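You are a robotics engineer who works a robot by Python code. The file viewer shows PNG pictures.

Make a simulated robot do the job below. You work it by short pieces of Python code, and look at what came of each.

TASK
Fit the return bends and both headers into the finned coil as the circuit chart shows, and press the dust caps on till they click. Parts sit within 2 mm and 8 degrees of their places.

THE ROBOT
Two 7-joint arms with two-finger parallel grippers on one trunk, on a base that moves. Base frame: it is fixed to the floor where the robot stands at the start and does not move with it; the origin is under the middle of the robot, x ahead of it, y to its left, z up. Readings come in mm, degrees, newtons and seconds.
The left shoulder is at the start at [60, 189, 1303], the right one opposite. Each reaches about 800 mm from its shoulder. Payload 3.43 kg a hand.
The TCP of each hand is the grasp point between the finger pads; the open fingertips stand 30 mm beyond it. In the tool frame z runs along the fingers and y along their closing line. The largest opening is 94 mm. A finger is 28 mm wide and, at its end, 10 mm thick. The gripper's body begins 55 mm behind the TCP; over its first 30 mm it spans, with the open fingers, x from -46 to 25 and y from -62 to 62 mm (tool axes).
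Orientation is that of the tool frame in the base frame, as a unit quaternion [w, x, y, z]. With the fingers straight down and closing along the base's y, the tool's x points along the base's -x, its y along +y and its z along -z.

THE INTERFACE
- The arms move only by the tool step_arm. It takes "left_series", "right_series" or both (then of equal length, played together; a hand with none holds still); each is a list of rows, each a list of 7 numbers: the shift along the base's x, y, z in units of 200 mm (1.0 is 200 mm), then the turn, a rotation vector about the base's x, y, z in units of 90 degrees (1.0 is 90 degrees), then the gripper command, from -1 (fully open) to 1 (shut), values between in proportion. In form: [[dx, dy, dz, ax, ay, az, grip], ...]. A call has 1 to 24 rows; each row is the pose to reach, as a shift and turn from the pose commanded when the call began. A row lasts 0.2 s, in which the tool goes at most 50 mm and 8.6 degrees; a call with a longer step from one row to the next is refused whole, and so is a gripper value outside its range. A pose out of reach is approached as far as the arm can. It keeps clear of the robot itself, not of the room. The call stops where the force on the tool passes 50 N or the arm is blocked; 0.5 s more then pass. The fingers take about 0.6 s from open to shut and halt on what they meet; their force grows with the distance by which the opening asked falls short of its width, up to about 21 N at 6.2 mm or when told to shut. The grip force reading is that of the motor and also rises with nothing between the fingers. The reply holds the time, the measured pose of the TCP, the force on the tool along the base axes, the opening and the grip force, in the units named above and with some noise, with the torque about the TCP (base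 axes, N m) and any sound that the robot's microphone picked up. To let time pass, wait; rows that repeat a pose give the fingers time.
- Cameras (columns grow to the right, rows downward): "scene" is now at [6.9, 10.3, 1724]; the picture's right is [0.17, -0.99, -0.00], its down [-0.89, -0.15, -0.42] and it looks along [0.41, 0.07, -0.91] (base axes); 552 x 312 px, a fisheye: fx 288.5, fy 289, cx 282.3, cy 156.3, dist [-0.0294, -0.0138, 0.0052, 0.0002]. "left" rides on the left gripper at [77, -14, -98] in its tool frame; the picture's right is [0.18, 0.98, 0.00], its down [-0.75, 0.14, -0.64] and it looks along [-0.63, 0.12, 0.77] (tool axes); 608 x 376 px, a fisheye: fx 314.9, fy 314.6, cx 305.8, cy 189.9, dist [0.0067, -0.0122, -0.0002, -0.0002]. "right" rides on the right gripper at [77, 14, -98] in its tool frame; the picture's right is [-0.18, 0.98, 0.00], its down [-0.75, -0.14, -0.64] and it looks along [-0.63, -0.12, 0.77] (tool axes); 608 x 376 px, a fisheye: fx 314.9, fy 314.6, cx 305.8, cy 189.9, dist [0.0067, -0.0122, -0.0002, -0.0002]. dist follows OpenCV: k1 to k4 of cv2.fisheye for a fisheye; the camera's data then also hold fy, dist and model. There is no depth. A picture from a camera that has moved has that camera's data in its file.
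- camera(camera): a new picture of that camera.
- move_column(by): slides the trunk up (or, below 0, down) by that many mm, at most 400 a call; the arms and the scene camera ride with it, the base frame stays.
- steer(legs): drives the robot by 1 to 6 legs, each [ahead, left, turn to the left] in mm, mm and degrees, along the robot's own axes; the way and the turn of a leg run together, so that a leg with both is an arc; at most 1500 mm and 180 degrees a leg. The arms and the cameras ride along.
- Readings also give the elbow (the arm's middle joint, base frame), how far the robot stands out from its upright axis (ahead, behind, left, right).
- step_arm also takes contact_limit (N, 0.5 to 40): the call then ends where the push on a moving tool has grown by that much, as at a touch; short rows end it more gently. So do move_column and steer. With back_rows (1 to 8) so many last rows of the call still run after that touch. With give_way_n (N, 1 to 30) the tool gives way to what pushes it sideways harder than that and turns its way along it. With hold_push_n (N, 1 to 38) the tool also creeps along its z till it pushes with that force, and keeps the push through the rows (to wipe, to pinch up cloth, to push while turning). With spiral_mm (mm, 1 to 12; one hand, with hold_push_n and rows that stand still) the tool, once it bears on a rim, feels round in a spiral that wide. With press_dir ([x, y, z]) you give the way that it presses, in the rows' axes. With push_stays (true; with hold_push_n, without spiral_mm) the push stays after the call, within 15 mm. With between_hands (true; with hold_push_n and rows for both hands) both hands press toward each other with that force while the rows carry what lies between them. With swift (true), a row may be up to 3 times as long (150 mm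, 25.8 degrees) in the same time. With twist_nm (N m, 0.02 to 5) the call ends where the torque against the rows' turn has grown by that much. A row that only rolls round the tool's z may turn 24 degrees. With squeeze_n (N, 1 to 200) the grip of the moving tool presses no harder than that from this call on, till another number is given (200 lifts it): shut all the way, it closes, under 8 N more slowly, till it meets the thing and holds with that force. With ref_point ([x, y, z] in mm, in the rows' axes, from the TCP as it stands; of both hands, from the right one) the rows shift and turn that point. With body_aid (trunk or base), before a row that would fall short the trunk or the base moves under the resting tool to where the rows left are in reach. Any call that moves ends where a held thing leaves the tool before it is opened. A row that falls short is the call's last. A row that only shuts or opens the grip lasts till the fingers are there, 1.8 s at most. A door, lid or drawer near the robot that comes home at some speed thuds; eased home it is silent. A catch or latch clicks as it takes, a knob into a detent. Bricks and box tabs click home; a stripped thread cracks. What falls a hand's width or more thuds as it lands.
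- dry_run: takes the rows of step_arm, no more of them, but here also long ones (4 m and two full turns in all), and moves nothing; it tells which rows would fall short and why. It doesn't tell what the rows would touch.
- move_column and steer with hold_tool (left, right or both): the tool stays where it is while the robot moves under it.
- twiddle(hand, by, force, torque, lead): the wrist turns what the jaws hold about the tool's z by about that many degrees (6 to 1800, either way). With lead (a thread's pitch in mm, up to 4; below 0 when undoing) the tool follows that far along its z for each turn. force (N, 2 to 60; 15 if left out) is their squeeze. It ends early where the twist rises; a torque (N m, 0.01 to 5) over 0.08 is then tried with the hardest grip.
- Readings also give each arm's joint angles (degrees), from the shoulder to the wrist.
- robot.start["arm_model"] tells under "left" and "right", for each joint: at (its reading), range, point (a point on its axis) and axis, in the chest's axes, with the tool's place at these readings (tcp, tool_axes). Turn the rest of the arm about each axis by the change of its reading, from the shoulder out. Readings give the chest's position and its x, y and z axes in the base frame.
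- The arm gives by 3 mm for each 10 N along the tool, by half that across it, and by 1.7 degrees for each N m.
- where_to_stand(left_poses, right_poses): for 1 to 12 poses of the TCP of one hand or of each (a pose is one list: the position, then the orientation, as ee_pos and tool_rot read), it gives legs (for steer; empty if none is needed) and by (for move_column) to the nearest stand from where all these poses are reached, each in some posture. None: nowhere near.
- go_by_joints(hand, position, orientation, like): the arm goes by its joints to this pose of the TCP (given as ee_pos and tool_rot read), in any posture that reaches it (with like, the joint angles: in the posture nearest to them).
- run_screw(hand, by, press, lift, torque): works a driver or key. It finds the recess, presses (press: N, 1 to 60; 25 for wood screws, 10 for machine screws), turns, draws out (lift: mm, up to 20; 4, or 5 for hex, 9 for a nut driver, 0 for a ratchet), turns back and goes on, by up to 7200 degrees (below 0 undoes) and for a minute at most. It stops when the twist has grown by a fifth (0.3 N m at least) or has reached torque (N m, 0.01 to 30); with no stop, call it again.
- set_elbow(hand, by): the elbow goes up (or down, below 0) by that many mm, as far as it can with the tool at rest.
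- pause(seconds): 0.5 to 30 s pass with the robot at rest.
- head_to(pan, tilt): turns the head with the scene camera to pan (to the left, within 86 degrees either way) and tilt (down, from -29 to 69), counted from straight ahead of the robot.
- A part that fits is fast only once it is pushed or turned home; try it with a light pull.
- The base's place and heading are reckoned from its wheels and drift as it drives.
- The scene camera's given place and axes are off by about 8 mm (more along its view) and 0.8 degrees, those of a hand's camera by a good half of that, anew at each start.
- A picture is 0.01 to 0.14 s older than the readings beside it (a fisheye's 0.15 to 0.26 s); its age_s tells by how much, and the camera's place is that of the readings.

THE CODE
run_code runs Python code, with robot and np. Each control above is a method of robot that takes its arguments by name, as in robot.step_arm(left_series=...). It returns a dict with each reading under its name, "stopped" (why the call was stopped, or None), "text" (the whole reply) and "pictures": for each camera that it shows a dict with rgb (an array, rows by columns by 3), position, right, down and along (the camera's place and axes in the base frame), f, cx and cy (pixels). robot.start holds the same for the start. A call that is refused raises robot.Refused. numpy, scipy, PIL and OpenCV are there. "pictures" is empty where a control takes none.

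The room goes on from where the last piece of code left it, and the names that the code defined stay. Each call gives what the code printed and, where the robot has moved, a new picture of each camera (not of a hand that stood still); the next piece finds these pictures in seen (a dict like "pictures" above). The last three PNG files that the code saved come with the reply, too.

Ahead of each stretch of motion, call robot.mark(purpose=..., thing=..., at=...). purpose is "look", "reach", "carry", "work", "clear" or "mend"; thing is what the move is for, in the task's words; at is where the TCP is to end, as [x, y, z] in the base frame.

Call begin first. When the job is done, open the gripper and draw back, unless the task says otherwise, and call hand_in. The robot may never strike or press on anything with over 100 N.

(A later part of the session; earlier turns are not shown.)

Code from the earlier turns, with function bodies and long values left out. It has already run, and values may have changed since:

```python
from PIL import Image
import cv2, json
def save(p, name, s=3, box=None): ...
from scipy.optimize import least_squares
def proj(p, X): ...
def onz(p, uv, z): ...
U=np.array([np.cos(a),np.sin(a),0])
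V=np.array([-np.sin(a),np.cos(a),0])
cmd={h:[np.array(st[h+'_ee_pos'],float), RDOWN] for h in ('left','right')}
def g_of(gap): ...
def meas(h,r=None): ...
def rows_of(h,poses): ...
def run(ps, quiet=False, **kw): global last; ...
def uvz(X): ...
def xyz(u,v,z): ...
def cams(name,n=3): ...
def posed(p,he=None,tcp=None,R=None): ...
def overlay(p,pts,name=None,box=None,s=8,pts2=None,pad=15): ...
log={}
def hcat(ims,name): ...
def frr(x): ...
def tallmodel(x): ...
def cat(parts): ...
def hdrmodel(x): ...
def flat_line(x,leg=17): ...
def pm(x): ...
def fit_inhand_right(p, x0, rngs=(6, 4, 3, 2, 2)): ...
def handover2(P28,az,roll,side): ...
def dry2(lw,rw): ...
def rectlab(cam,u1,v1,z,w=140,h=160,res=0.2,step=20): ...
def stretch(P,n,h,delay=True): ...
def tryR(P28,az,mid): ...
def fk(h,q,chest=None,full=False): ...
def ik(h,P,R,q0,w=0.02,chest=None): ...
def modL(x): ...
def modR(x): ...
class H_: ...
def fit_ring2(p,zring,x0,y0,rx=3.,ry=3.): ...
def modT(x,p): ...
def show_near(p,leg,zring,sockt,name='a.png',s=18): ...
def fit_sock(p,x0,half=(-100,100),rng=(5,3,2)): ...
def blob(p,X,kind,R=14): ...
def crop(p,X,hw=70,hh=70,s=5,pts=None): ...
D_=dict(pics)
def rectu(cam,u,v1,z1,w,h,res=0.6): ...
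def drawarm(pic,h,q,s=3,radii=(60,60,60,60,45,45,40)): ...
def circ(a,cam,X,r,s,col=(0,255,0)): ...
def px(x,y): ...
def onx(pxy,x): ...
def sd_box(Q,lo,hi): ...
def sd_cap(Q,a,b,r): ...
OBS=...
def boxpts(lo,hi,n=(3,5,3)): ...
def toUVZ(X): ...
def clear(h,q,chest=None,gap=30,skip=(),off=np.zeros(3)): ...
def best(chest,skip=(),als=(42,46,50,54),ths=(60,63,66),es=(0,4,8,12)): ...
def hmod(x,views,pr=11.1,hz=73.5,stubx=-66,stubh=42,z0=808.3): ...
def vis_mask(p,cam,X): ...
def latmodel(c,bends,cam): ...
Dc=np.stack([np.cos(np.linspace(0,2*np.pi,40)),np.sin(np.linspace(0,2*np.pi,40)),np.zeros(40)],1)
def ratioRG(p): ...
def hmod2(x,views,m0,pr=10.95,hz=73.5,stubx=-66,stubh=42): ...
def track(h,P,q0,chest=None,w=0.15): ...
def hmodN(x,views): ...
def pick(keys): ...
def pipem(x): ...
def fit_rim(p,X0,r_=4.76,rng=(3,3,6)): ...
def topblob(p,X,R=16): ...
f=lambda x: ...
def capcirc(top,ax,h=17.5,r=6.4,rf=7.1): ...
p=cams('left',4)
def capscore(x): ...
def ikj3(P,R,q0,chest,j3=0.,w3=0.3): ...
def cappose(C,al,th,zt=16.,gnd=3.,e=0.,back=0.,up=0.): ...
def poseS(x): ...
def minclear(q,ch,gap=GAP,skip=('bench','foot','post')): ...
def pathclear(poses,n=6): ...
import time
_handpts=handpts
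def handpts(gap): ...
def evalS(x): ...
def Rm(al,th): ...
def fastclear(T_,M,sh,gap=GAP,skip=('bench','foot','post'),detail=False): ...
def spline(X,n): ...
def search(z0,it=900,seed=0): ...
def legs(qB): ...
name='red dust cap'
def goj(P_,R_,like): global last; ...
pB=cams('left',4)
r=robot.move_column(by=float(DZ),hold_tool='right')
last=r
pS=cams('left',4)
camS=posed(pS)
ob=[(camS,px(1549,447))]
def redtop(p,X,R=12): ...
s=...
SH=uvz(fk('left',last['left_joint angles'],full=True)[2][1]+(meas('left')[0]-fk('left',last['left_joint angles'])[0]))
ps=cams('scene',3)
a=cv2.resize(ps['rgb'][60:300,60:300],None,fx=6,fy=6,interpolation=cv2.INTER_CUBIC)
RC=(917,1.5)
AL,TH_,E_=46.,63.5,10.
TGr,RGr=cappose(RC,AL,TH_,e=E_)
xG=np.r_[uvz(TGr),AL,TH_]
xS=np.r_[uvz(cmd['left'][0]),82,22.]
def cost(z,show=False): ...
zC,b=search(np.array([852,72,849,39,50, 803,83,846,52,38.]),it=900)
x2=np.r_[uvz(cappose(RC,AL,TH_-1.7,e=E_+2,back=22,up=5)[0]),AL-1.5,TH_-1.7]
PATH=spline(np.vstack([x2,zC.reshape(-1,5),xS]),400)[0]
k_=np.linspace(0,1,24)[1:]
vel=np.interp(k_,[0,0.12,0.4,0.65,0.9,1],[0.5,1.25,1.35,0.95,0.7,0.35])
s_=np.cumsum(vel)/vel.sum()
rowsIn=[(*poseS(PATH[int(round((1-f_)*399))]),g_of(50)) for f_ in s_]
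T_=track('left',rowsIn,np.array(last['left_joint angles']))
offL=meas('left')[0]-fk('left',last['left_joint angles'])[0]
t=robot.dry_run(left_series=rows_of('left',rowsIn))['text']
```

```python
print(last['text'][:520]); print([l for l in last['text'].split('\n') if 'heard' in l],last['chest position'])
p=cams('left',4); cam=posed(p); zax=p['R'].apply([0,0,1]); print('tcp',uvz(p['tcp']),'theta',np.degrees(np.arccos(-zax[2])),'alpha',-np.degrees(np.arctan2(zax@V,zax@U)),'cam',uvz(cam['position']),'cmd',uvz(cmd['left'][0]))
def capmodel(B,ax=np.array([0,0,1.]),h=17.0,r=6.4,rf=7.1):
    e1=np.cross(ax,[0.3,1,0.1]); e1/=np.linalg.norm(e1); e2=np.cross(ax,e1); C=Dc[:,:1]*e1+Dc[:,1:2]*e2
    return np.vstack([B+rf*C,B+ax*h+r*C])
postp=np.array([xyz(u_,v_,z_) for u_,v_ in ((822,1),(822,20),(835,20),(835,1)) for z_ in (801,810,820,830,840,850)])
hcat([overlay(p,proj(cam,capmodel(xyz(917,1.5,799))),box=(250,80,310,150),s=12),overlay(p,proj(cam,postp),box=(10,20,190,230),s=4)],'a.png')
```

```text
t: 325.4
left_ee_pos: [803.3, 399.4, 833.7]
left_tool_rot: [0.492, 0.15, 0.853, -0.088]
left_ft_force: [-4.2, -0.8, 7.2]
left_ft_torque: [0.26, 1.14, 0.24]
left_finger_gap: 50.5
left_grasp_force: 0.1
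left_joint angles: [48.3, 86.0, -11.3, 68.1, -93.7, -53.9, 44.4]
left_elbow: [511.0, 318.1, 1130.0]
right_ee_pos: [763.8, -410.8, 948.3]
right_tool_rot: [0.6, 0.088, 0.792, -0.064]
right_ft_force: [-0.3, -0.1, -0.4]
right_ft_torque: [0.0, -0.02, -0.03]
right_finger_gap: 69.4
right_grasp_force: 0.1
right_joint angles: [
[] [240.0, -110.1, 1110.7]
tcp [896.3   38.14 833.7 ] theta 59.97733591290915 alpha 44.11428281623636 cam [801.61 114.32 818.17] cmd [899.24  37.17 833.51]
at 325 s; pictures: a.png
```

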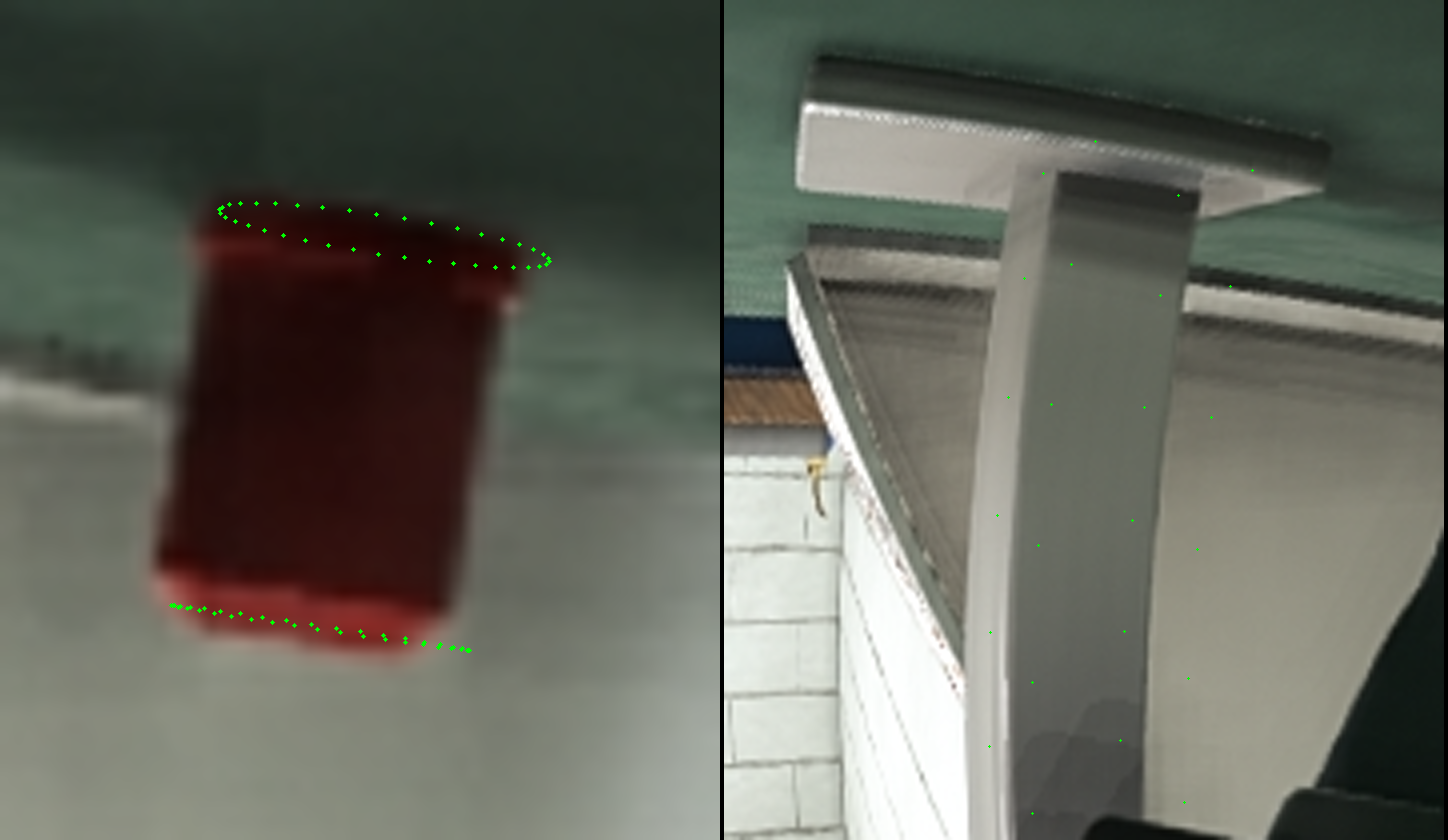

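```python
OBS['post']=lambda Q:sd_box(Q,(820,0.5,790),(833.5,20.5,1300))
_hp0=_handpts
def handpts(gap):
    k=round(gap)
    if k not in HP2:
        g=k/2; P=[boxpts((-25,-46.5,-73),(25.5,46.5,-55),(5,9,4)),boxpts((-23,-44,-102),(23,44,-73),(4,7,5)),boxpts((-46,-16,-94),(-20,16,-61),(3,3,3)),boxpts((25,-34,-122),(85,8,-92),(5,4,4)),
            np.array([[x,y,z] for x,z in ((88,-84),(102,-106),(85,-122)) for y in (-34,-14,8)])]
        for s_ in (-1,1): P+=[boxpts((-14,s_*g,0),(14,s_*(g+10),30),(3,2,4)),boxpts((-14,s_*g,-55),(14,s_*(g+16),0),(3,2,6))]
        HP2[k]=np.vstack(P)
    return HP2[k]
HP2={}
def rep(x,gap):
    o=fastclear(x[:3],Rm(*x[3:]),SH,gap=gap,skip=(),detail=True); return o
x0=np.r_[uvz(p['tcp']),44.1,60.0]; print('now',rep(x0,50))
RC=(916.4,1.0); AL,TH_,E_=36.,56.5,20.
TGr,RGr=cappose(RC,AL,TH_,zt=17.5,gnd=4.5,e=E_); xG=np.r_[uvz(TGr),AL,TH_]; print(xG,rep(xG,62))
x2=np.r_[uvz(cappose(RC,AL,TH_,zt=17.5,gnd=4.5,e=E_,back=20,up=1.5)[0]),AL,TH_]; print(x2,rep(x2,62))
xa=np.r_[uvz(cmd['left'][0]),44.5,61.8]; xb=np.r_[x0[:3]+[0.5,0,1.5],43.,57.]
seq=[(xa+(xb-xa)*0.6,58),(xb,62)]+[(xb+(x2-xb)*f_,62) for f_ in (0.3,0.65,0.9,1,1)]
for x,g_ in seq: print(x.round(1),list(rep(x,g_).items())[:4])
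assert all(min(rep(x,g_).values())>3 for x,g_ in seq[1:])
rowsA=[(*poseS(x),g_of(g_)) for x,g_ in seq]
t=robot.dry_run(left_series=rows_of('left',rowsA))['text']; assert 'every row' in t,t
robot.mark(purpose='mend',thing='red dust cap (lift the hand camera off the bench)',at=poseS(x2)[0].tolist())
r=run({'left':rowsA}); print(r['left_joint angles'],cmd['left'][0]-meas('left')[0],[l for l in r['text'].split('\n') if 'heard' in l or 'mean' in l])
p2=cams('left',4); cam=posed(p2); print(uvz(p2['tcp']),uvz(cam['position']))
hcat([overlay(p2,proj(cam,capmodel(xyz(*RC,799),h=17.8)),box=(225,80,305,160),s=10),overlay(p2,proj(cam,postp),box=(10,20,420,260),s=2)],'a.png')
```

```text
now {'bench': -0.6, 'post': 10.1, 'chart': 15.7, 'foot': 27.8, 'stubY': 30.3, 'thick': 40.8, 'tlegs': 47.1, 'coil': 61.9, 'card': 69.1, 'tall': 83.2, 'thin': 98.8, 'stubR': 191.5}
[914.    27.47 831.73  36.    56.5 ] {'bench': 4.5, 'chart': 4.9, 'post': 6.5, 'foot': 37.3, 'thick': 52.9, 'card': 54.1, 'stubY': 56.2, 'tlegs': 59.4, 'coil': 74.1, 'tall': 99.3, 'thin': 114.5, 'stubR': 216.5}
[897.82  39.22 833.23  36.    56.5 ] {'bench': 6.0, 'post': 6.5, 'chart': 17.8, 'foot': 28.6, 'stubY': 45.0, 'thick': 46.5, 'tlegs': 52.8, 'card': 65.8, 'coil': 66.2, 'tall': 92.4, 'thin': 118.2, 'stubR': 211.0}
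[897.8  37.8 834.5  43.6  58.9] [('bench', 2.9), ('post', 10.3), ('chart', 11.7), ('foot', 27.6)]
[896.8  38.1 835.2  43.   57. ] [('chart', 7.6), ('bench', 8.1), ('post', 9.1), ('foot', 26.7)]
[897.1  38.5 834.6  40.9  56.8] [('bench', 7.5), ('post', 8.2), ('chart', 10.8), ('foot', 27.2)]
[897.5  38.8 833.9  38.4  56.7] [('bench', 6.7), ('post', 7.2), ('chart', 14.4), ('foot', 27.9)]
[897.7  39.1 833.4  36.7  56.6] [('bench', 6.2), ('post', 6.7), ('chart', 16.8), ('foot', 28.5)]
[897.8  39.2 833.2  36.   56.5] [('bench', 6.0), ('post', 6.5), ('chart', 17.8), ('foot', 28.6)]
[897.8  39.2 833.2  36.   56.5] [('bench', 6.0), ('post', 6.5), ('chart', 17.8), ('foot', 28.6)]
left t 327.1 pos [804.4 401.4 830.5] ypr [-20.98 -54.46 -17.15] F [0.0, -0.6, 0.3] T [0.0, -0.02, 0.0] gap 62.1 gf 0.1 stop None
[46.5, 80.7, -9.2, 75.9, -84.7, -45.6, 40.0] [-0.16 -0.39  2.73] []
[898.12  39.52 830.5 ] [793.16 102.24 822.8 ]
at 327 s; pictures: scene, left, a.png
```

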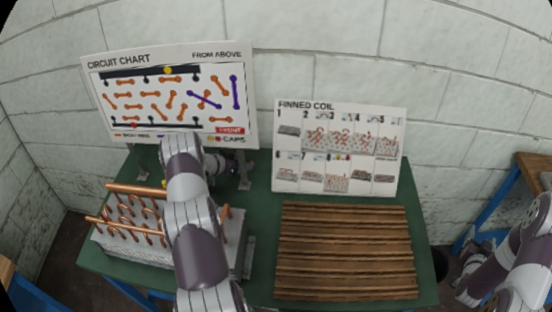

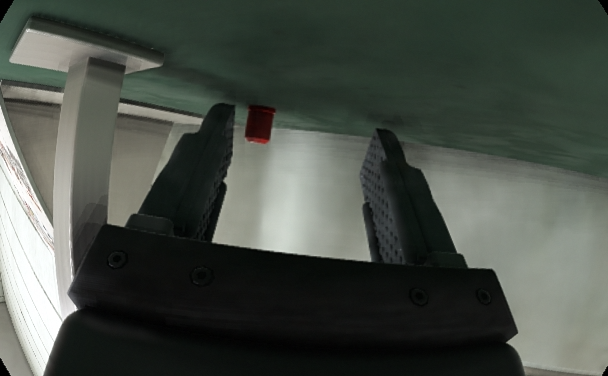

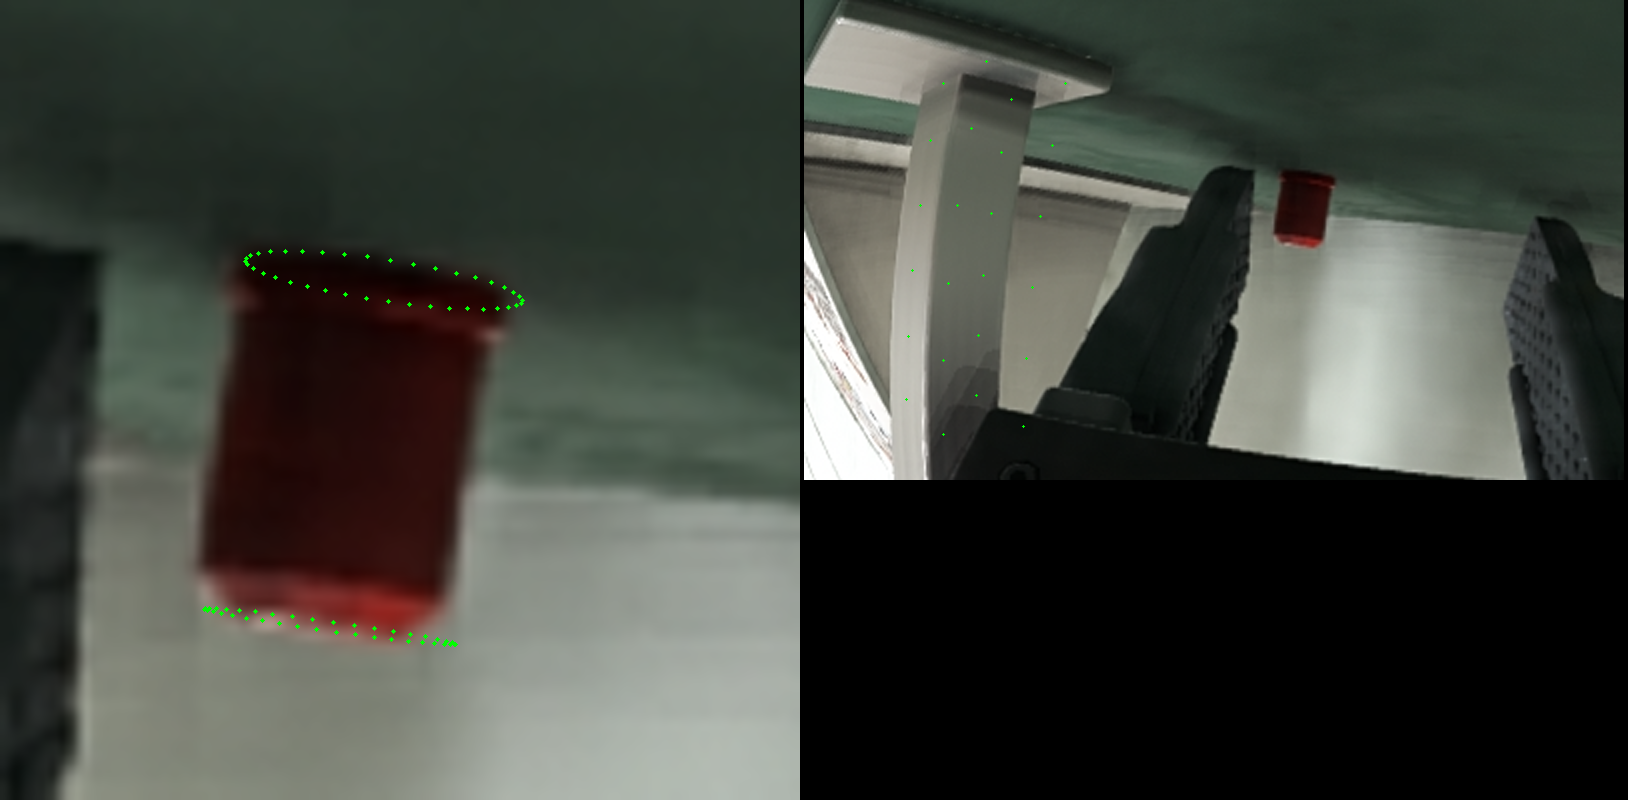

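```python
ps=cams('scene',6); offL=meas('left')[0]-fk('left',last['left_joint angles'])[0]
P_,R_,pts=fk('left',last['left_joint angles'],full=True); pts=pts+offL
s=12; box=(170,125,270,215); a=cv2.resize(np.ascontiguousarray(ps['rgb'][box[1]:box[3],box[0]:box[2]]),None,fx=s,fy=s,interpolation=cv2.INTER_CUBIC)
# scene camera's offset, from the red cap and the post
def dots(P3,col):
    for q_ in proj(ps,np.atleast_2d(P3)): cv2.circle(a,(int((q_[0]-box[0]+.5)*s),int((q_[1]-box[1]+.5)*s)),2,col,-1)
fa=(pts[5]-pts[4])/np.linalg.norm(pts[5]-pts[4]); ha=R_.apply([0,0,1]); j6=np.cross(fa,ha); j6/=np.linalg.norm(j6); e2=np.cross(j6,fa); t=np.linspace(0,2*np.pi,40)[:,None]
for sg in (-1,1): dots(pts[5]+sg*38*j6+34*(np.cos(t)*fa+np.sin(t)*e2),(0,255,0))
dots(np.array([xyz(817,v_,977) for v_ in range(-55,260,8)]),(255,0,0)); dots(xyz(916.4,1,808),(0,255,255)); dots(pts[5],(255,255,0))
Image.fromarray(a).save('a.png'); print(j6@U,j6@V,j6[2])
# exact clearance for a cylinder model of the wrist at several final poses
def wristclear(x):
    M=Rm(*x[3:]); W=x[:3]-205*M[:,2]; d_=W-SH; D=np.linalg.norm(d_); e=d_/D; ax=np.cross([0,0,1],e); ax/=np.linalg.norm(ax); n=np.cross(e,ax)
    a_=(321**2-272.7**2+D*D)/(2*D); E=SH+a_*e+np.sqrt(321**2-a_*a_)*n; f=(W-E)/272.7; J5=E+90.3*f+23.4*np.cross(f,ax); fa=(W-J5)/np.linalg.norm(W-J5)
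    j=np.cross(fa,M[:,2]); j/=np.linalg.norm(j); e2=np.cross(j,fa)
    Q=np.vstack([W+sg*38*j+36*(np.cos(t)*fa+np.sin(t)*e2) for sg in (-1,1)]); c1=OBS['chart'](Q).min()
    c2=(OBS['chart'](np.linspace(W,J5,30))-39).min(); c3=(OBS['chart'](np.linspace(W,W+70*M[:,2],15))-38).min(); return round(c1,1),round(c2,1),round(c3,1)
for al,th,e_,zt in ((36,56.5,18,17.5),(36,57.3,18,19),(34,57,21,19),(32,57,24,19)):
    x=np.r_[uvz(cappose(RC,al,th,zt=zt,gnd=3.8,e=e_)[0]),al,th]; print(al,th,e_,zt,wristclear(x),list(rep(x,2*e_+22).items())[:3])
```

```text
-0.7387484595058427 -0.40903704727047585 -0.5356672544947984
36 56.5 18 17.5 (np.float64(3.6), np.float64(13.2), np.float64(12.9)) [('bench', 3.8), ('post', 4.5), ('chart', 6.3)]
36 57.3 18 19 (np.float64(6.9), np.float64(16.6), np.float64(16.3)) [('bench', 3.1), ('post', 4.5), ('chart', 9.9)]
34 57 21 19 (np.float64(7.2), np.float64(17.9), np.float64(16.8)) [('bench', 3.8), ('post', 4.7), ('chart', 11.0)]
32 57 24 19 (np.float64(8.8), np.float64(20.1), np.float64(18.2)) [('bench', 3.8), ('post', 4.9), ('chart', 13.2)]
at 327 s; pictures: a.png
```

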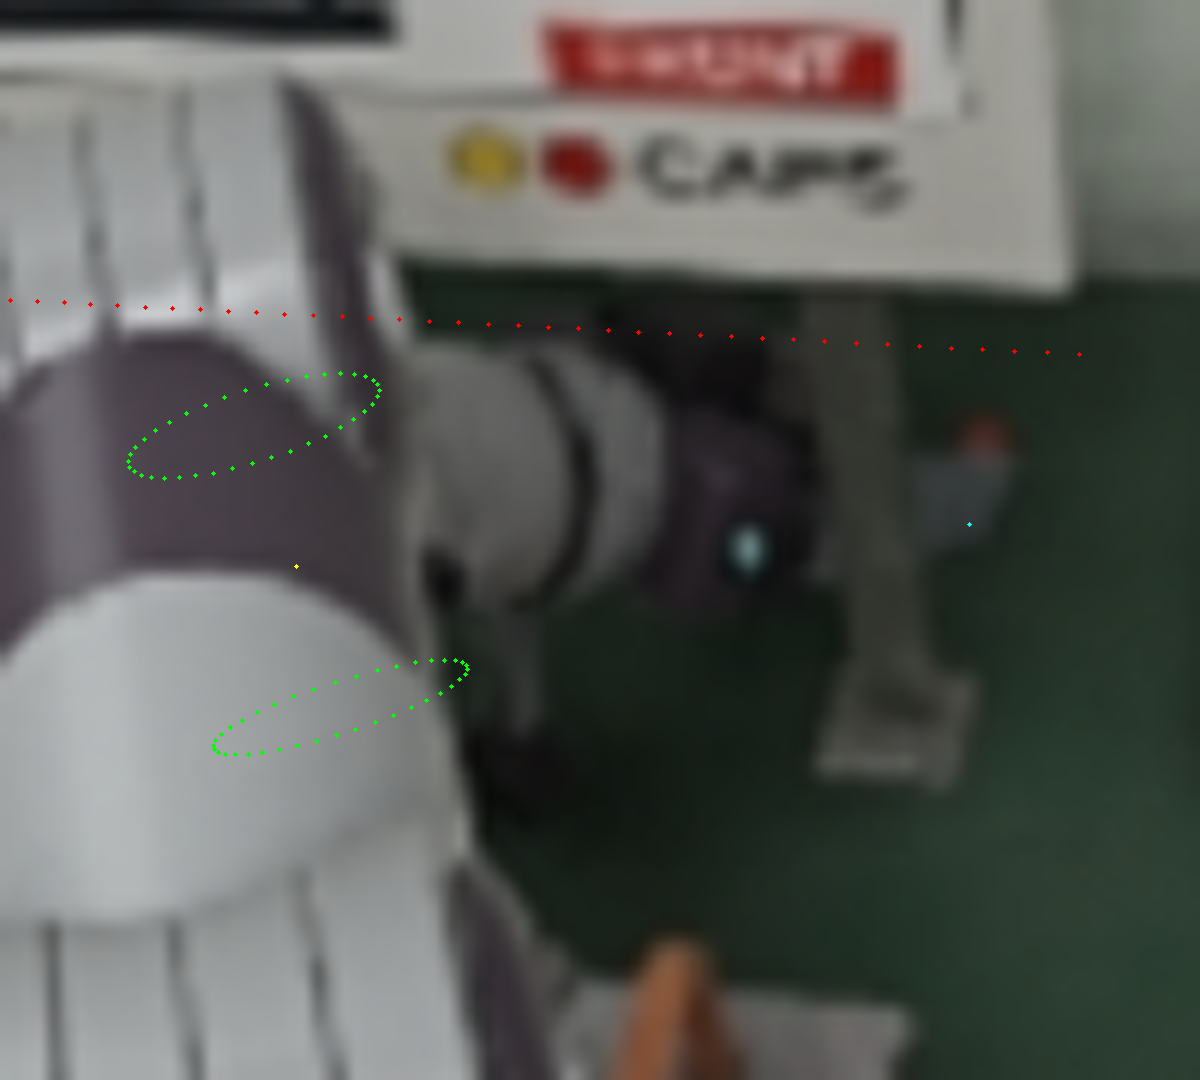

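```python
AL,TH_,E_=34.2,57.0,21.
Tn_,RGr=cappose(RC,AL,TH_,zt=17.5,gnd=4.0,e=E_); xG=np.r_[uvz(Tn_),AL,TH_]; print(xG,wristclear(xG),rep(xG,64))
xc=np.r_[uvz(cmd['left'][0]),36.,56.5]; xGc=xG.copy(); xGc[2]=832.8
seq=[(xc+(xGc-xc)*[f_,f_,f_,f2,f2],65) for f_,f2 in ((0.2,0.4),(0.42,0.8),(0.64,1),(0.85,1),(1,1))]
assert all(min(rep(x,g_).values())>3 for x,g_ in seq)
rowsA=[(*poseS(x),g_of(g_)) for x,g_ in seq]
t=robot.dry_run(left_series=rows_of('left',rowsA))['text']; assert 'every row' in t,t
robot.mark(purpose='reach',thing=name,at=Tn_.tolist())
r=run({'left':rowsA},contact_limit=3); print(r['left_joint angles'],cmd['left'][0]-meas('left')[0],[l for l in r['text'].split('\n') if 'heard' in l or 'mean' in l])
p3=cams('left',4); cam=posed(p3); print(uvz(p3['tcp']),uvz(cam['position']))
hcat([overlay(p3,proj(cam,capmodel(xyz(*RC,799),h=17.8)),box=(215,85,305,175),s=10),overlay(p3,proj(cam,postp),box=(10,20,420,300),s=2)],'a.png')
```

```text
[913.73  28.21 831.08  34.2   57.  ] (np.float64(5.9), np.float64(16.4), np.float64(15.6)) {'bench': 4.0, 'post': 5.0, 'chart': 9.5, 'foot': 34.9, 'thick': 51.2, 'card': 54.0, 'stubY': 56.8, 'tlegs': 57.7, 'coil': 71.6, 'tall': 97.9, 'thin': 116.3, 'stubR': 218.2}
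left t 328.5 pos [822.  397.  830.7] ypr [-18.55 -55.3  -15.66] F [-0.1, -0.6, -0.1] T [0.01, 0.0, 0.01] gap 65.4 gf 0.1 stop None
[44.5, 82.0, -9.5, 73.5, -82.5, -44.0, 41.6] [1.26 0.41 2.1 ] []
[912.41  28.34 830.7 ] [805.78  88.05 822.02]
at 329 s; pictures: scene, left, a.png
```

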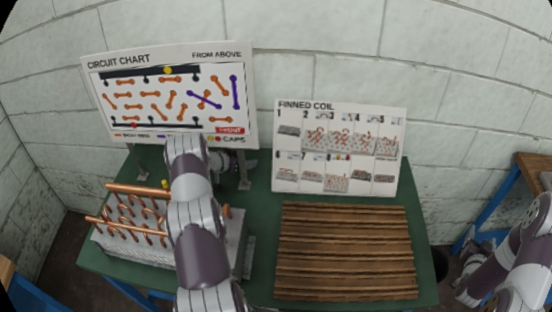

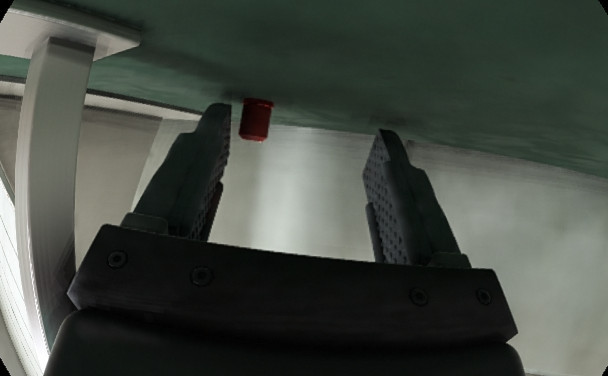

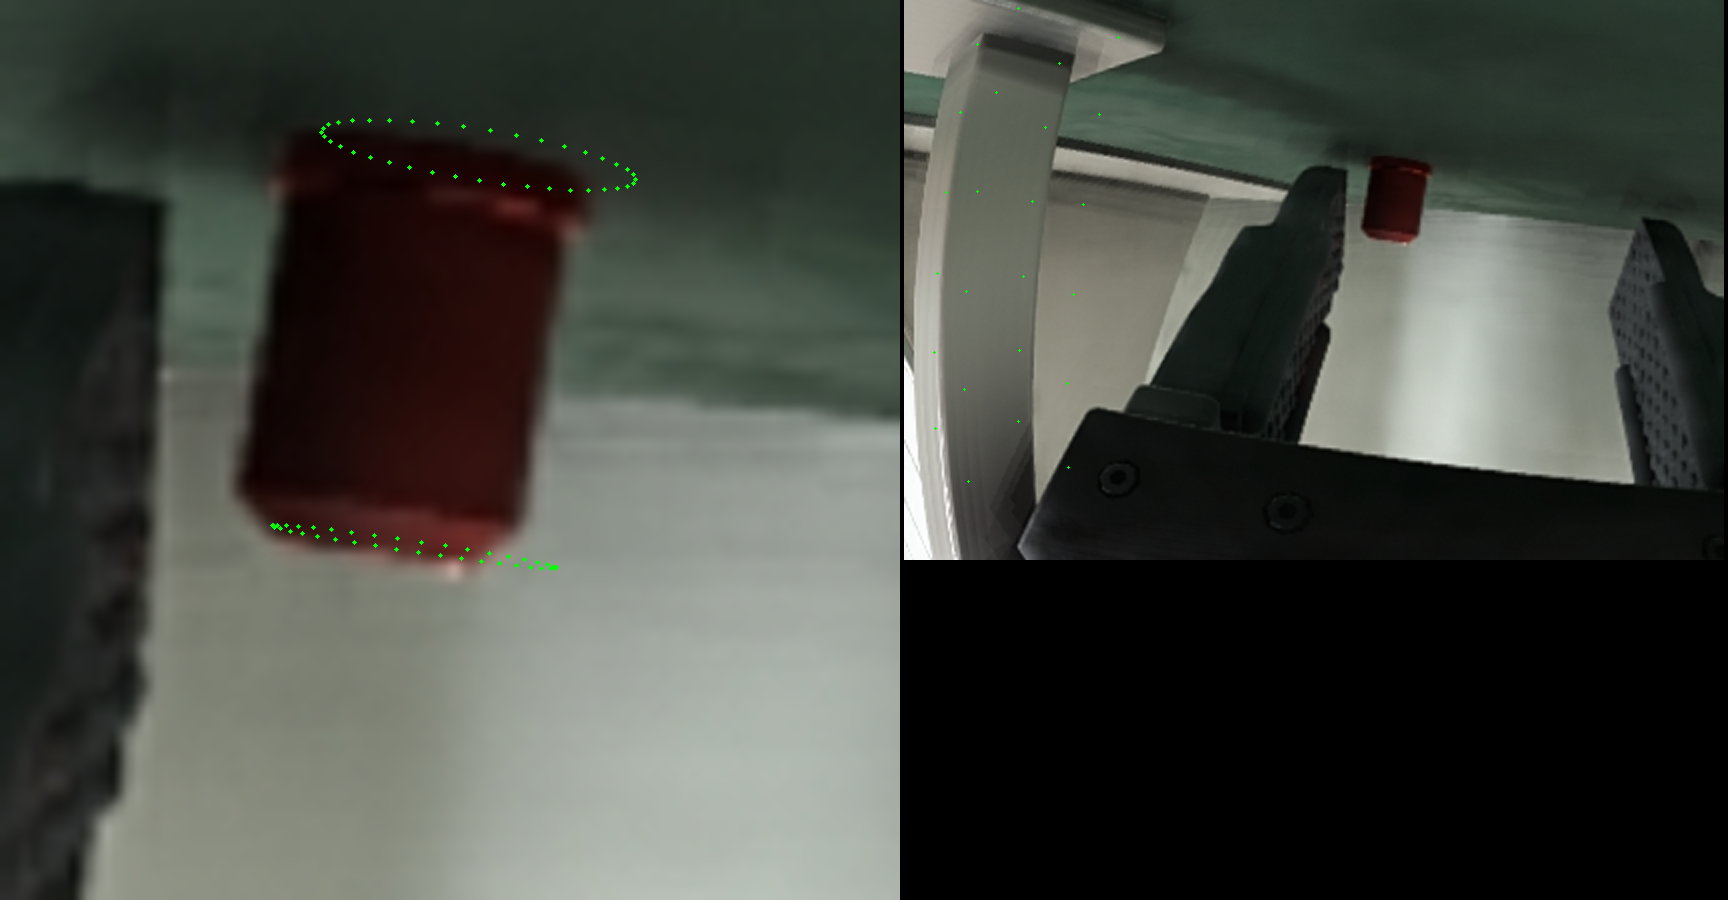

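```python
c0,R_=cmd['left'][0].copy(),cmd['left'][1]; zax=R_.apply([0,0,1]); hz=zax*[1,1,0]/np.linalg.norm(zax[:2]); sh=hz*1.8-R_.apply([0,2.5,0])
robot.mark(purpose='reach',thing=name,at=(c0+sh).tolist())
r=run({'left':[(c0+sh,R_,g_of(65)),(c0+sh,R_,1.0)]},squeeze_n=5)
print(r['left_finger_gap'],r['left_grasp_force'],[l for l in r['text'].split('\n') if 'heard' in l])
G=cams('left',4); print(uvz(G['tcp'])); log[name]=dict(G=G); d=log[name]
a=np.clip((G['rgb'].astype(float)/255)**0.6*255,0,255).astype(np.uint8); save(a,'a.png',s=9,box=(250,80,360,190))
```

```text
left t 332.6 pos [825.3 395.9 831.4] ypr [-18.71 -55.64 -15.82] F [-0.4, -0.2, 1.2] T [0.01, 0.04, -0.01] gap 12.6 gf 6.8 stop None
12.6 6.8 []
[914.98  25.99 831.4 ]
at 333 s; pictures: scene, left, a.png
```

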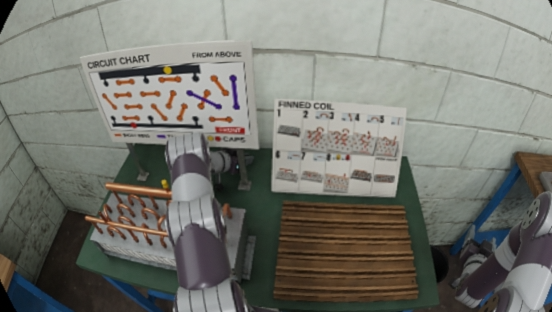

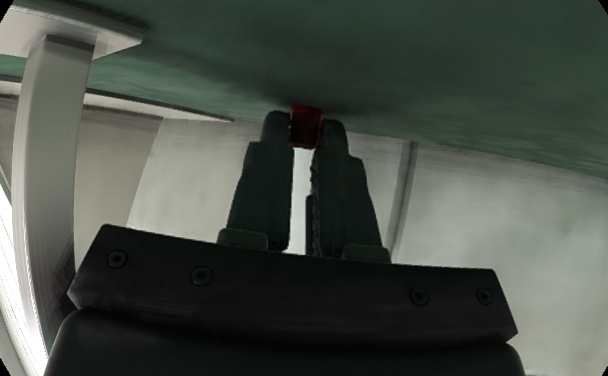

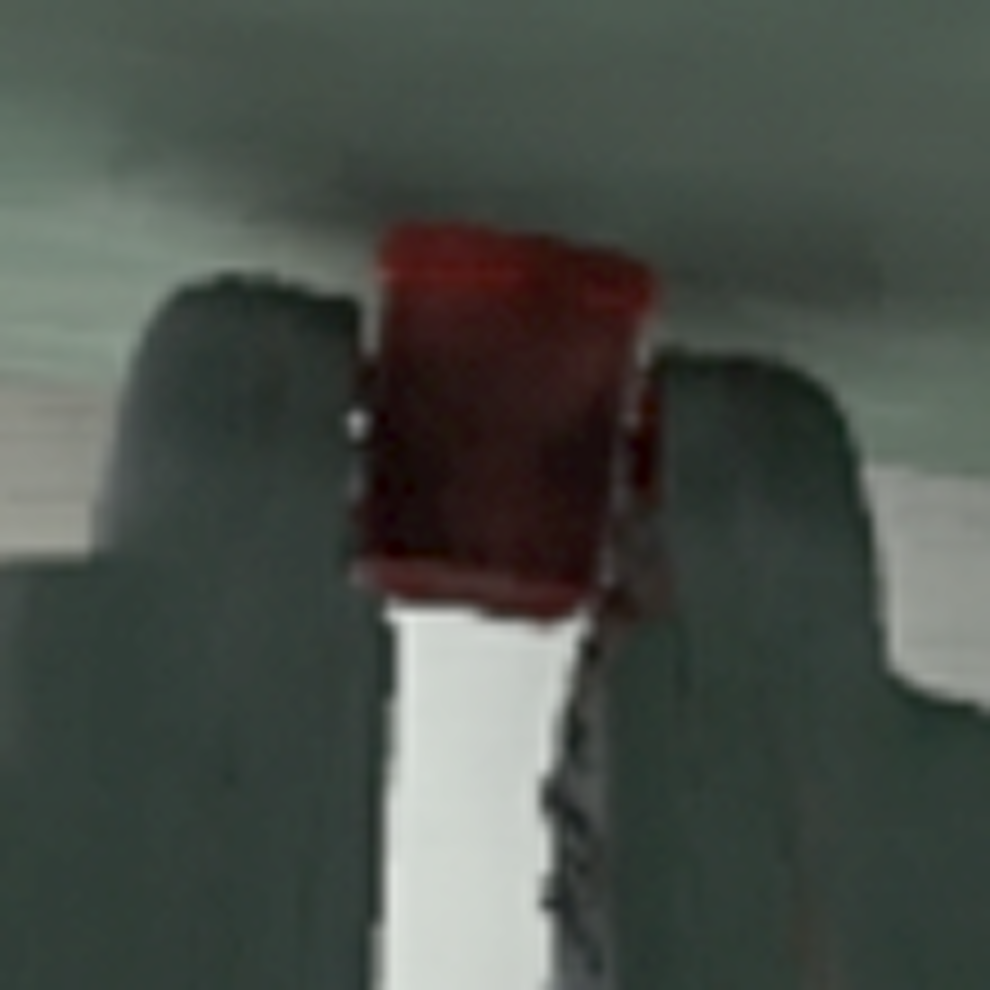

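```python
zax=G['R'].apply([0,0,1]); thG=np.degrees(np.arccos(-zax[2])); hz=zax*[1,1,0]/np.linalg.norm(zax[:2]); print(thG,-np.degrees(np.arctan2(zax@V,zax@U)),G['R'].apply([0,1,0]))
MB=G['R'].inv().apply(hz*17.0+[0,0,799-831.2]); MB[1]=0; CA=G['R'].inv().apply([0,0,1.]); print(MB,CA)
cappts=capmodel(MB,CA,h=17.8)[::4]
def full(x,gap=13):
    M=Rm(*x[3:]); o=fastclear(x[:3],M,SH,gap=gap,skip=(),detail=True); Cq=x[:3]+cappts@M.T
    for k,f_ in OBS.items():
        if k in o: o[k]=min(o[k],round(float(f_(Cq).min()),1))
    return o
xG=np.r_[uvz(cmd['left'][0]),34.2,57.]; x1=np.r_[xG[:3]+[-12,8,3.5],34.2,56.8]
xE=np.array([722,55,975,78,20.])
WT=dict(post=2.2,bench=2.5,foot=2.2)
def cost(z,show=False):
    X=np.vstack([x1,z.reshape(-1,5),xE]); Pp,L=spline(X,24); c=[];rows=[]
    for i,x in enumerate(Pp[1:]):
        o=full(x); c.append(min(v*WT.get(k,1) for k,v in o.items())); rows.append(sorted(o.items(),key=lambda kv:kv[1])[:3])
    c=np.array(c); wig=np.abs(np.diff(Pp[:,3])).sum()+np.abs(np.diff(Pp[:,4])).sum()
    if show:
        for x,r_ in zip(Pp[1:],rows): print(x.round(0),r_)
    return 4*np.log(np.exp(-c/4).sum())+0.03*L+0.12*wig
zD,b=search(np.array([870,60,845,35,54, 820,86,848,50,47, 765,72,865,72,33.]),it=800); print(b,zD.round(0)); cost(zD,True)
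```

```text
57.11112492045716 34.559569803882674 [ 0.18  0.98 -0.  ]
[17.81  0.   31.76] [-0.84 -0.   -0.54]
4.761833179825038 [882.  59. 842.  35.  57. 821.  68. 847.  46.  44. 758.  54. 872.  70.  36.]
[894.  47. 839.  34.  57.] [('bench', 8.3), ('post', 9.4), ('chart', 21.2)]
[885.  57. 842.  35.  57.] [('bench', 10.6), ('post', 16.8), ('chart', 23.7)]
[875.  65. 844.  36.  56.] [('bench', 12.0), ('post', 24.5), ('chart', 25.2)]
[864.  69. 845.  37.  54.] [('bench', 12.3), ('stubY', 24.9), ('chart', 25.2)]
[853.  70. 845.  39.  51.] [('bench', 11.7), ('foot', 23.6), ('chart', 25.4)]
[841.  70. 846.  41.  48.] [('bench', 11.0), ('foot', 20.8), ('post', 25.6)]
[829.  69. 846.  44.  45.] [('bench', 11.0), ('post', 16.5), ('foot', 21.1)]
[818.  68. 848.  46.  43.] [('bench', 11.6), ('post', 13.6), ('foot', 21.4)]
[808.  66. 849.  50.  41.] [('post', 12.8), ('bench', 12.8), ('foot', 21.8)]
[798.  64. 851.  53.  40.] [('bench', 14.5), ('post', 18.3), ('foot', 22.6)]
[788.  62. 854.  57.  39.] [('bench', 16.8), ('post', 22.1), ('foot', 23.7)]
[779.  59. 857.  61.  38.] [('bench', 19.9), ('post', 23.9), ('foot', 27.3)]
[771.  57. 861.  64.  38.] [('bench', 24.1), ('post', 27.3), ('chart', 31.2)]
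[763.  55. 867.  68.  37.] [('bench', 29.6), ('chart', 31.1), ('coil', 31.7)]
[756.  54. 874.  70.  35.] [('coil', 30.7), ('chart', 32.4), ('bench', 36.3)]
[750.  52. 882.  73.  34.] [('coil', 29.6), ('chart', 33.8), ('bench', 44.3)]
[744.  52. 892.  75.  33.] [('coil', 30.1), ('chart', 33.4), ('stubY', 50.9)]
[739.  51. 903.  76.  31.] [('coil', 35.1), ('chart', 35.4), ('tlegs', 51.9)]
[734.  51. 914.  77.  29.] [('chart', 37.6), ('coil', 42.0), ('thick', 48.8)]
[730.  52. 928.  78.  27.] [('chart', 40.9), ('thick', 44.4), ('coil', 46.9)]
[727.  52. 942.  78.  25.] [('thick', 40.7), ('chart', 43.7), ('tlegs', 46.1)]
[724.  54. 958.  78.  23.] [('thick', 42.1), ('stubY', 45.2), ('chart', 45.9)]
[722.  55. 975.  78.  20.] [('stubY', 43.2), ('thick', 46.1), ('chart', 47.5)]
at 333 s; pictures: none, as the robot has not moved
```

```python
STUBR=xyz(500.2,313.4,1033.5)
ALh=-14.; Mh=Rm(ALh,57.); xH=np.r_[uvz(STUBR)+[0,0,13]-Mh@MB,ALh,57.]; print(xH)
X=np.vstack([xG,x1,zD.reshape(-1,5),xE,[712,62,1060,70,20],[665,110,1125,48,30],[560,235,1128,8,48],np.r_[xH[:3]+[4,-6,26],ALh+2,56],xH])
Pp,L=spline(X,600); ds=np.linalg.norm(np.diff(Pp*[1,1,1,3,3],axis=0),axis=1); S_=np.r_[0,np.cumsum(ds)]; print(S_[-1])
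vel=np.interp(S_,[0,20,120,260,420,S_[-1]-130,S_[-1]-25,S_[-1]],[4,11,14,20,32,32,12,3]); tt=np.r_[0,np.cumsum(ds/vel[:-1])]; n=int(np.ceil(tt[-1]))
idx=np.interp(np.arange(1,n+1)*tt[-1]/n,tt,np.arange(600)).round().astype(int); XS=Pp[idx]; print(n)
rowsO=[(*poseS(x),1.0) for x in XS]; print('max turn',max(np.degrees((a_[1]*b_[1].inv()).magnitude()) for a_,b_ in zip(rowsO[1:],rowsO[:-1])))
T_=track('left',rowsO,np.array(last['left_joint angles']))
for x,t_ in list(zip(XS,T_))[::2]+[(XS[-1],T_[-1])]: print(x.round(0),t_.round(0),sorted(full(x).items(),key=lambda kv:kv[1])[:2])
xF=xH-[0,0,28,0,0]; print(sorted(full(xF).items(),key=lambda kv:kv[1])[:4])
ii=np.unique(np.linspace(0,n-1,23).round().astype(int)); print(robot.dry_run(left_series=rows_of('left',[rowsO[i] for i in ii]+[(*poseS(xF),1.0)]))['text'])
```

```text
[ 483.77  309.3  1078.73  -14.     57.  ]
938.8091007913949
47
max turn 7.06292293573209
[910.  27. 834.  34.  57.] [ 44.  81.  -9.  75. -81. -44.  40.   0.] [('post', 2.0), ('bench', 2.6)]
[898.  37. 837.  34.  57.] [ 46.  79.  -8.  77. -81. -45.  38.   0.] [('post', 3.4), ('bench', 6.1)]
[886.  55. 841.  35.  57.] [ 48.  78.  -8.  79. -83. -46.  38.   0.] [('bench', 10.2), ('post', 14.3)]
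[870.  69. 844.  36.  55.] [ 51.  76.  -8.  81. -88. -47.  39.   0.] [('bench', 12.4), ('stubY', 25.1)]
[850.  71. 845.  39.  50.] [ 51.  74.  -8.  84. -95. -45.  41.   0.] [('bench', 11.7), ('foot', 23.1)]
[831.  69. 846.  43.  46.] [  51.   71.   -8.   86. -102.  -44.   44.    0.] [('bench', 11.0), ('post', 18.2)]
[811.  66. 849.  49.  42.] [  51.   69.   -8.   89. -111.  -44.   46.    0.] [('post', 12.2), ('bench', 12.3)]
[791.  62. 853.  56.  40.] [  52.   67.   -9.   90. -118.  -46.   46.    0.] [('bench', 15.7), ('post', 21.6)]
[771.  57. 861.  64.  38.] [  52.   66.   -9.   91. -125.  -49.   44.    0.] [('bench', 23.5), ('post', 27.1)]
[752.  53. 879.  72.  34.] [  51.   62.   -9.   94. -133.  -50.   45.    0.] [('coil', 30.1), ('chart', 33.1)]
[737.  53. 911.  77.  29.] [  49.   56.  -11.   98. -142.  -49.   49.    0.] [('chart', 35.0), ('coil', 41.2)]
[726.  54. 951.  78.  22.] [  48.   49.  -12.  102. -151.  -49.   57.    0.] [('thick', 41.9), ('chart', 43.7)]
[ 719.   56. 1004.   77.   19.] [  47.   42.  -14.  104. -157.  -53.   66.    0.] [('stubY', 42.1), ('chart', 50.6)]
[ 712.   62. 1061.   70.   20.] [  49.   37.  -17.  105. -157.  -60.   73.    0.] [('chart', 59.1), ('stubY', 70.4)]
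[ 690.   84. 1103.   59.   25.] [  55.   31.  -18.  108. -152.  -63.   76.    0.] [('thick', 83.6), ('chart', 86.8)]
[ 661.  115. 1128.   46.   31.] [  64.   25.  -19.  113. -145.  -63.   76.    0.] [('stubY', 75.0), ('thick', 91.6)]
[ 632.  150. 1137.   34.   37.] [  73.   22.  -18.  119. -137.  -61.   74.    0.] [('stubY', 60.9), ('thick', 93.0)]
[ 602.  189. 1132.   22.   42.] [  83.   20.  -17.  123. -129.  -58.   69.    0.] [('stubY', 54.6), ('thick', 86.5)]
[ 568.  227. 1128.   10.   47.] [  93.   19.  -16.  127. -121.  -57.   63.    0.] [('stubY', 79.2), ('thick', 88.2)]
[ 531.  263. 1127.   -0.   51.] [ 101.   19.  -15.  129. -114.  -56.   58.    0.] [('stubR', 79.4), ('thick', 102.8)]
[ 502.  289. 1123.   -8.   54.] [ 108.   20.  -14.  130. -108.  -56.   54.    0.] [('stubR', 55.2), ('thin', 93.9)]
[ 488.  303. 1106.  -12.   56.] [ 110.   22.  -13.  131. -103.  -55.   48.    0.] [('stubR', 34.3), ('thin', 75.8)]
[ 484.  308. 1088.  -13.   57.] [111.  24. -11. 132. -99. -54.  42.   0.] [('stubR', 17.8), ('thin', 58.6)]
[ 484.  309. 1079.  -14.   57.] [111.  25. -10. 132. -96. -54.  40.   0.] [('stubR', 8.9), ('thin', 49.0)]
[ 484.  309. 1079.  -14.   57.] [111.  25. -10. 132. -96. -54.  40.   0.] [('stubR', 8.9), ('thin', 49.0)]
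[('stubR', -0.7), ('thin', 21.0), ('coil', 50.5), ('thick', 94.9)]
every row is in reach
at 333 s; pictures: scene
```

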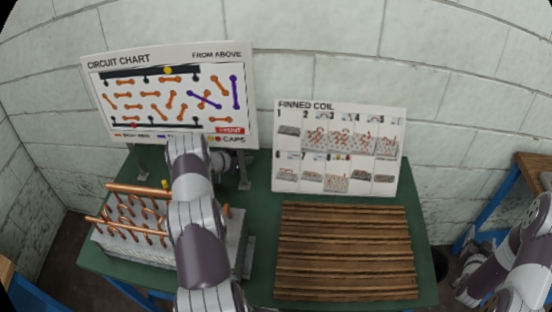

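```python
yl=Rm(34.2,57.)[:,1]; XS2=XS.copy()
for i,w_ in enumerate((1.0,2.0,2.5,2.0,1.0)): XS2[i,:3]+=yl*w_
XS2[0,2]+=0.7; XS2[1,2]+=0.7
print([sorted(full(x).items(),key=lambda kv:kv[1])[:2] for x in XS2[:5]])
rowsO=[(cmd['left'][0].copy(),cmd['left'][1],1.0)]+[(*poseS(x),1.0) for x in XS2]
A_,B_=rowsO[:24],rowsO[24:]; print(len(A_),len(B_))
robot.mark(purpose='carry',thing=name,at=poseS(xF)[0].tolist())
t=robot.dry_run(left_series=rows_of('left',A_))['text']; assert 'every row' in t,t
r=run({'left':A_},squeeze_n=14); print(r['left_joint angles'],[l for l in r['text'].split('\n') if 'heard' in l])
assert not r['stopped'] and r['left_finger_gap']>11
t=robot.dry_run(left_series=rows_of('left',B_))['text']; assert 'every row' in t,t
r=run({'left':B_}); print(r['left_joint angles'],cmd['left'][0]-meas('left')[0],[l for l in r['text'].split('\n') if 'heard' in l])
time.sleep(0.4)
p=cams('left',4); save(p,'a.png',s=3)
```

```text
[[('post', 3.0), ('bench', 3.3)], [('post', 3.9), ('bench', 4.7)], [('post', 5.9), ('bench', 6.1)], [('bench', 8.3), ('post', 9.4)], [('bench', 10.2), ('post', 15.2)]]
24 24
left t 337.9 pos [642.1 346.5 949.8] ypr [-56.39 -12.64 -18.44] F [0.1, 0.3, 0.9] T [0.01, -0.01, 0.01] gap 12.3 gf 10.8 stop None
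[47.9, 47.5, -9.4, 101.2, -150.9, -49.4, 56.8] []
left t 343.0 pos [ 315.8  478.9 1077.4] ypr [ 55.21 -41.25  43.27] F [0.1, -0.4, 0.6] T [0.0, 0.02, 0.01] gap 12.3 gf 11.1 stop None
[111.5, 20.7, -1.0, 127.5, -97.1, -54.1, 40.2] [0.34 0.43 1.33] []
at 343 s; pictures: scene, left, a.png
```

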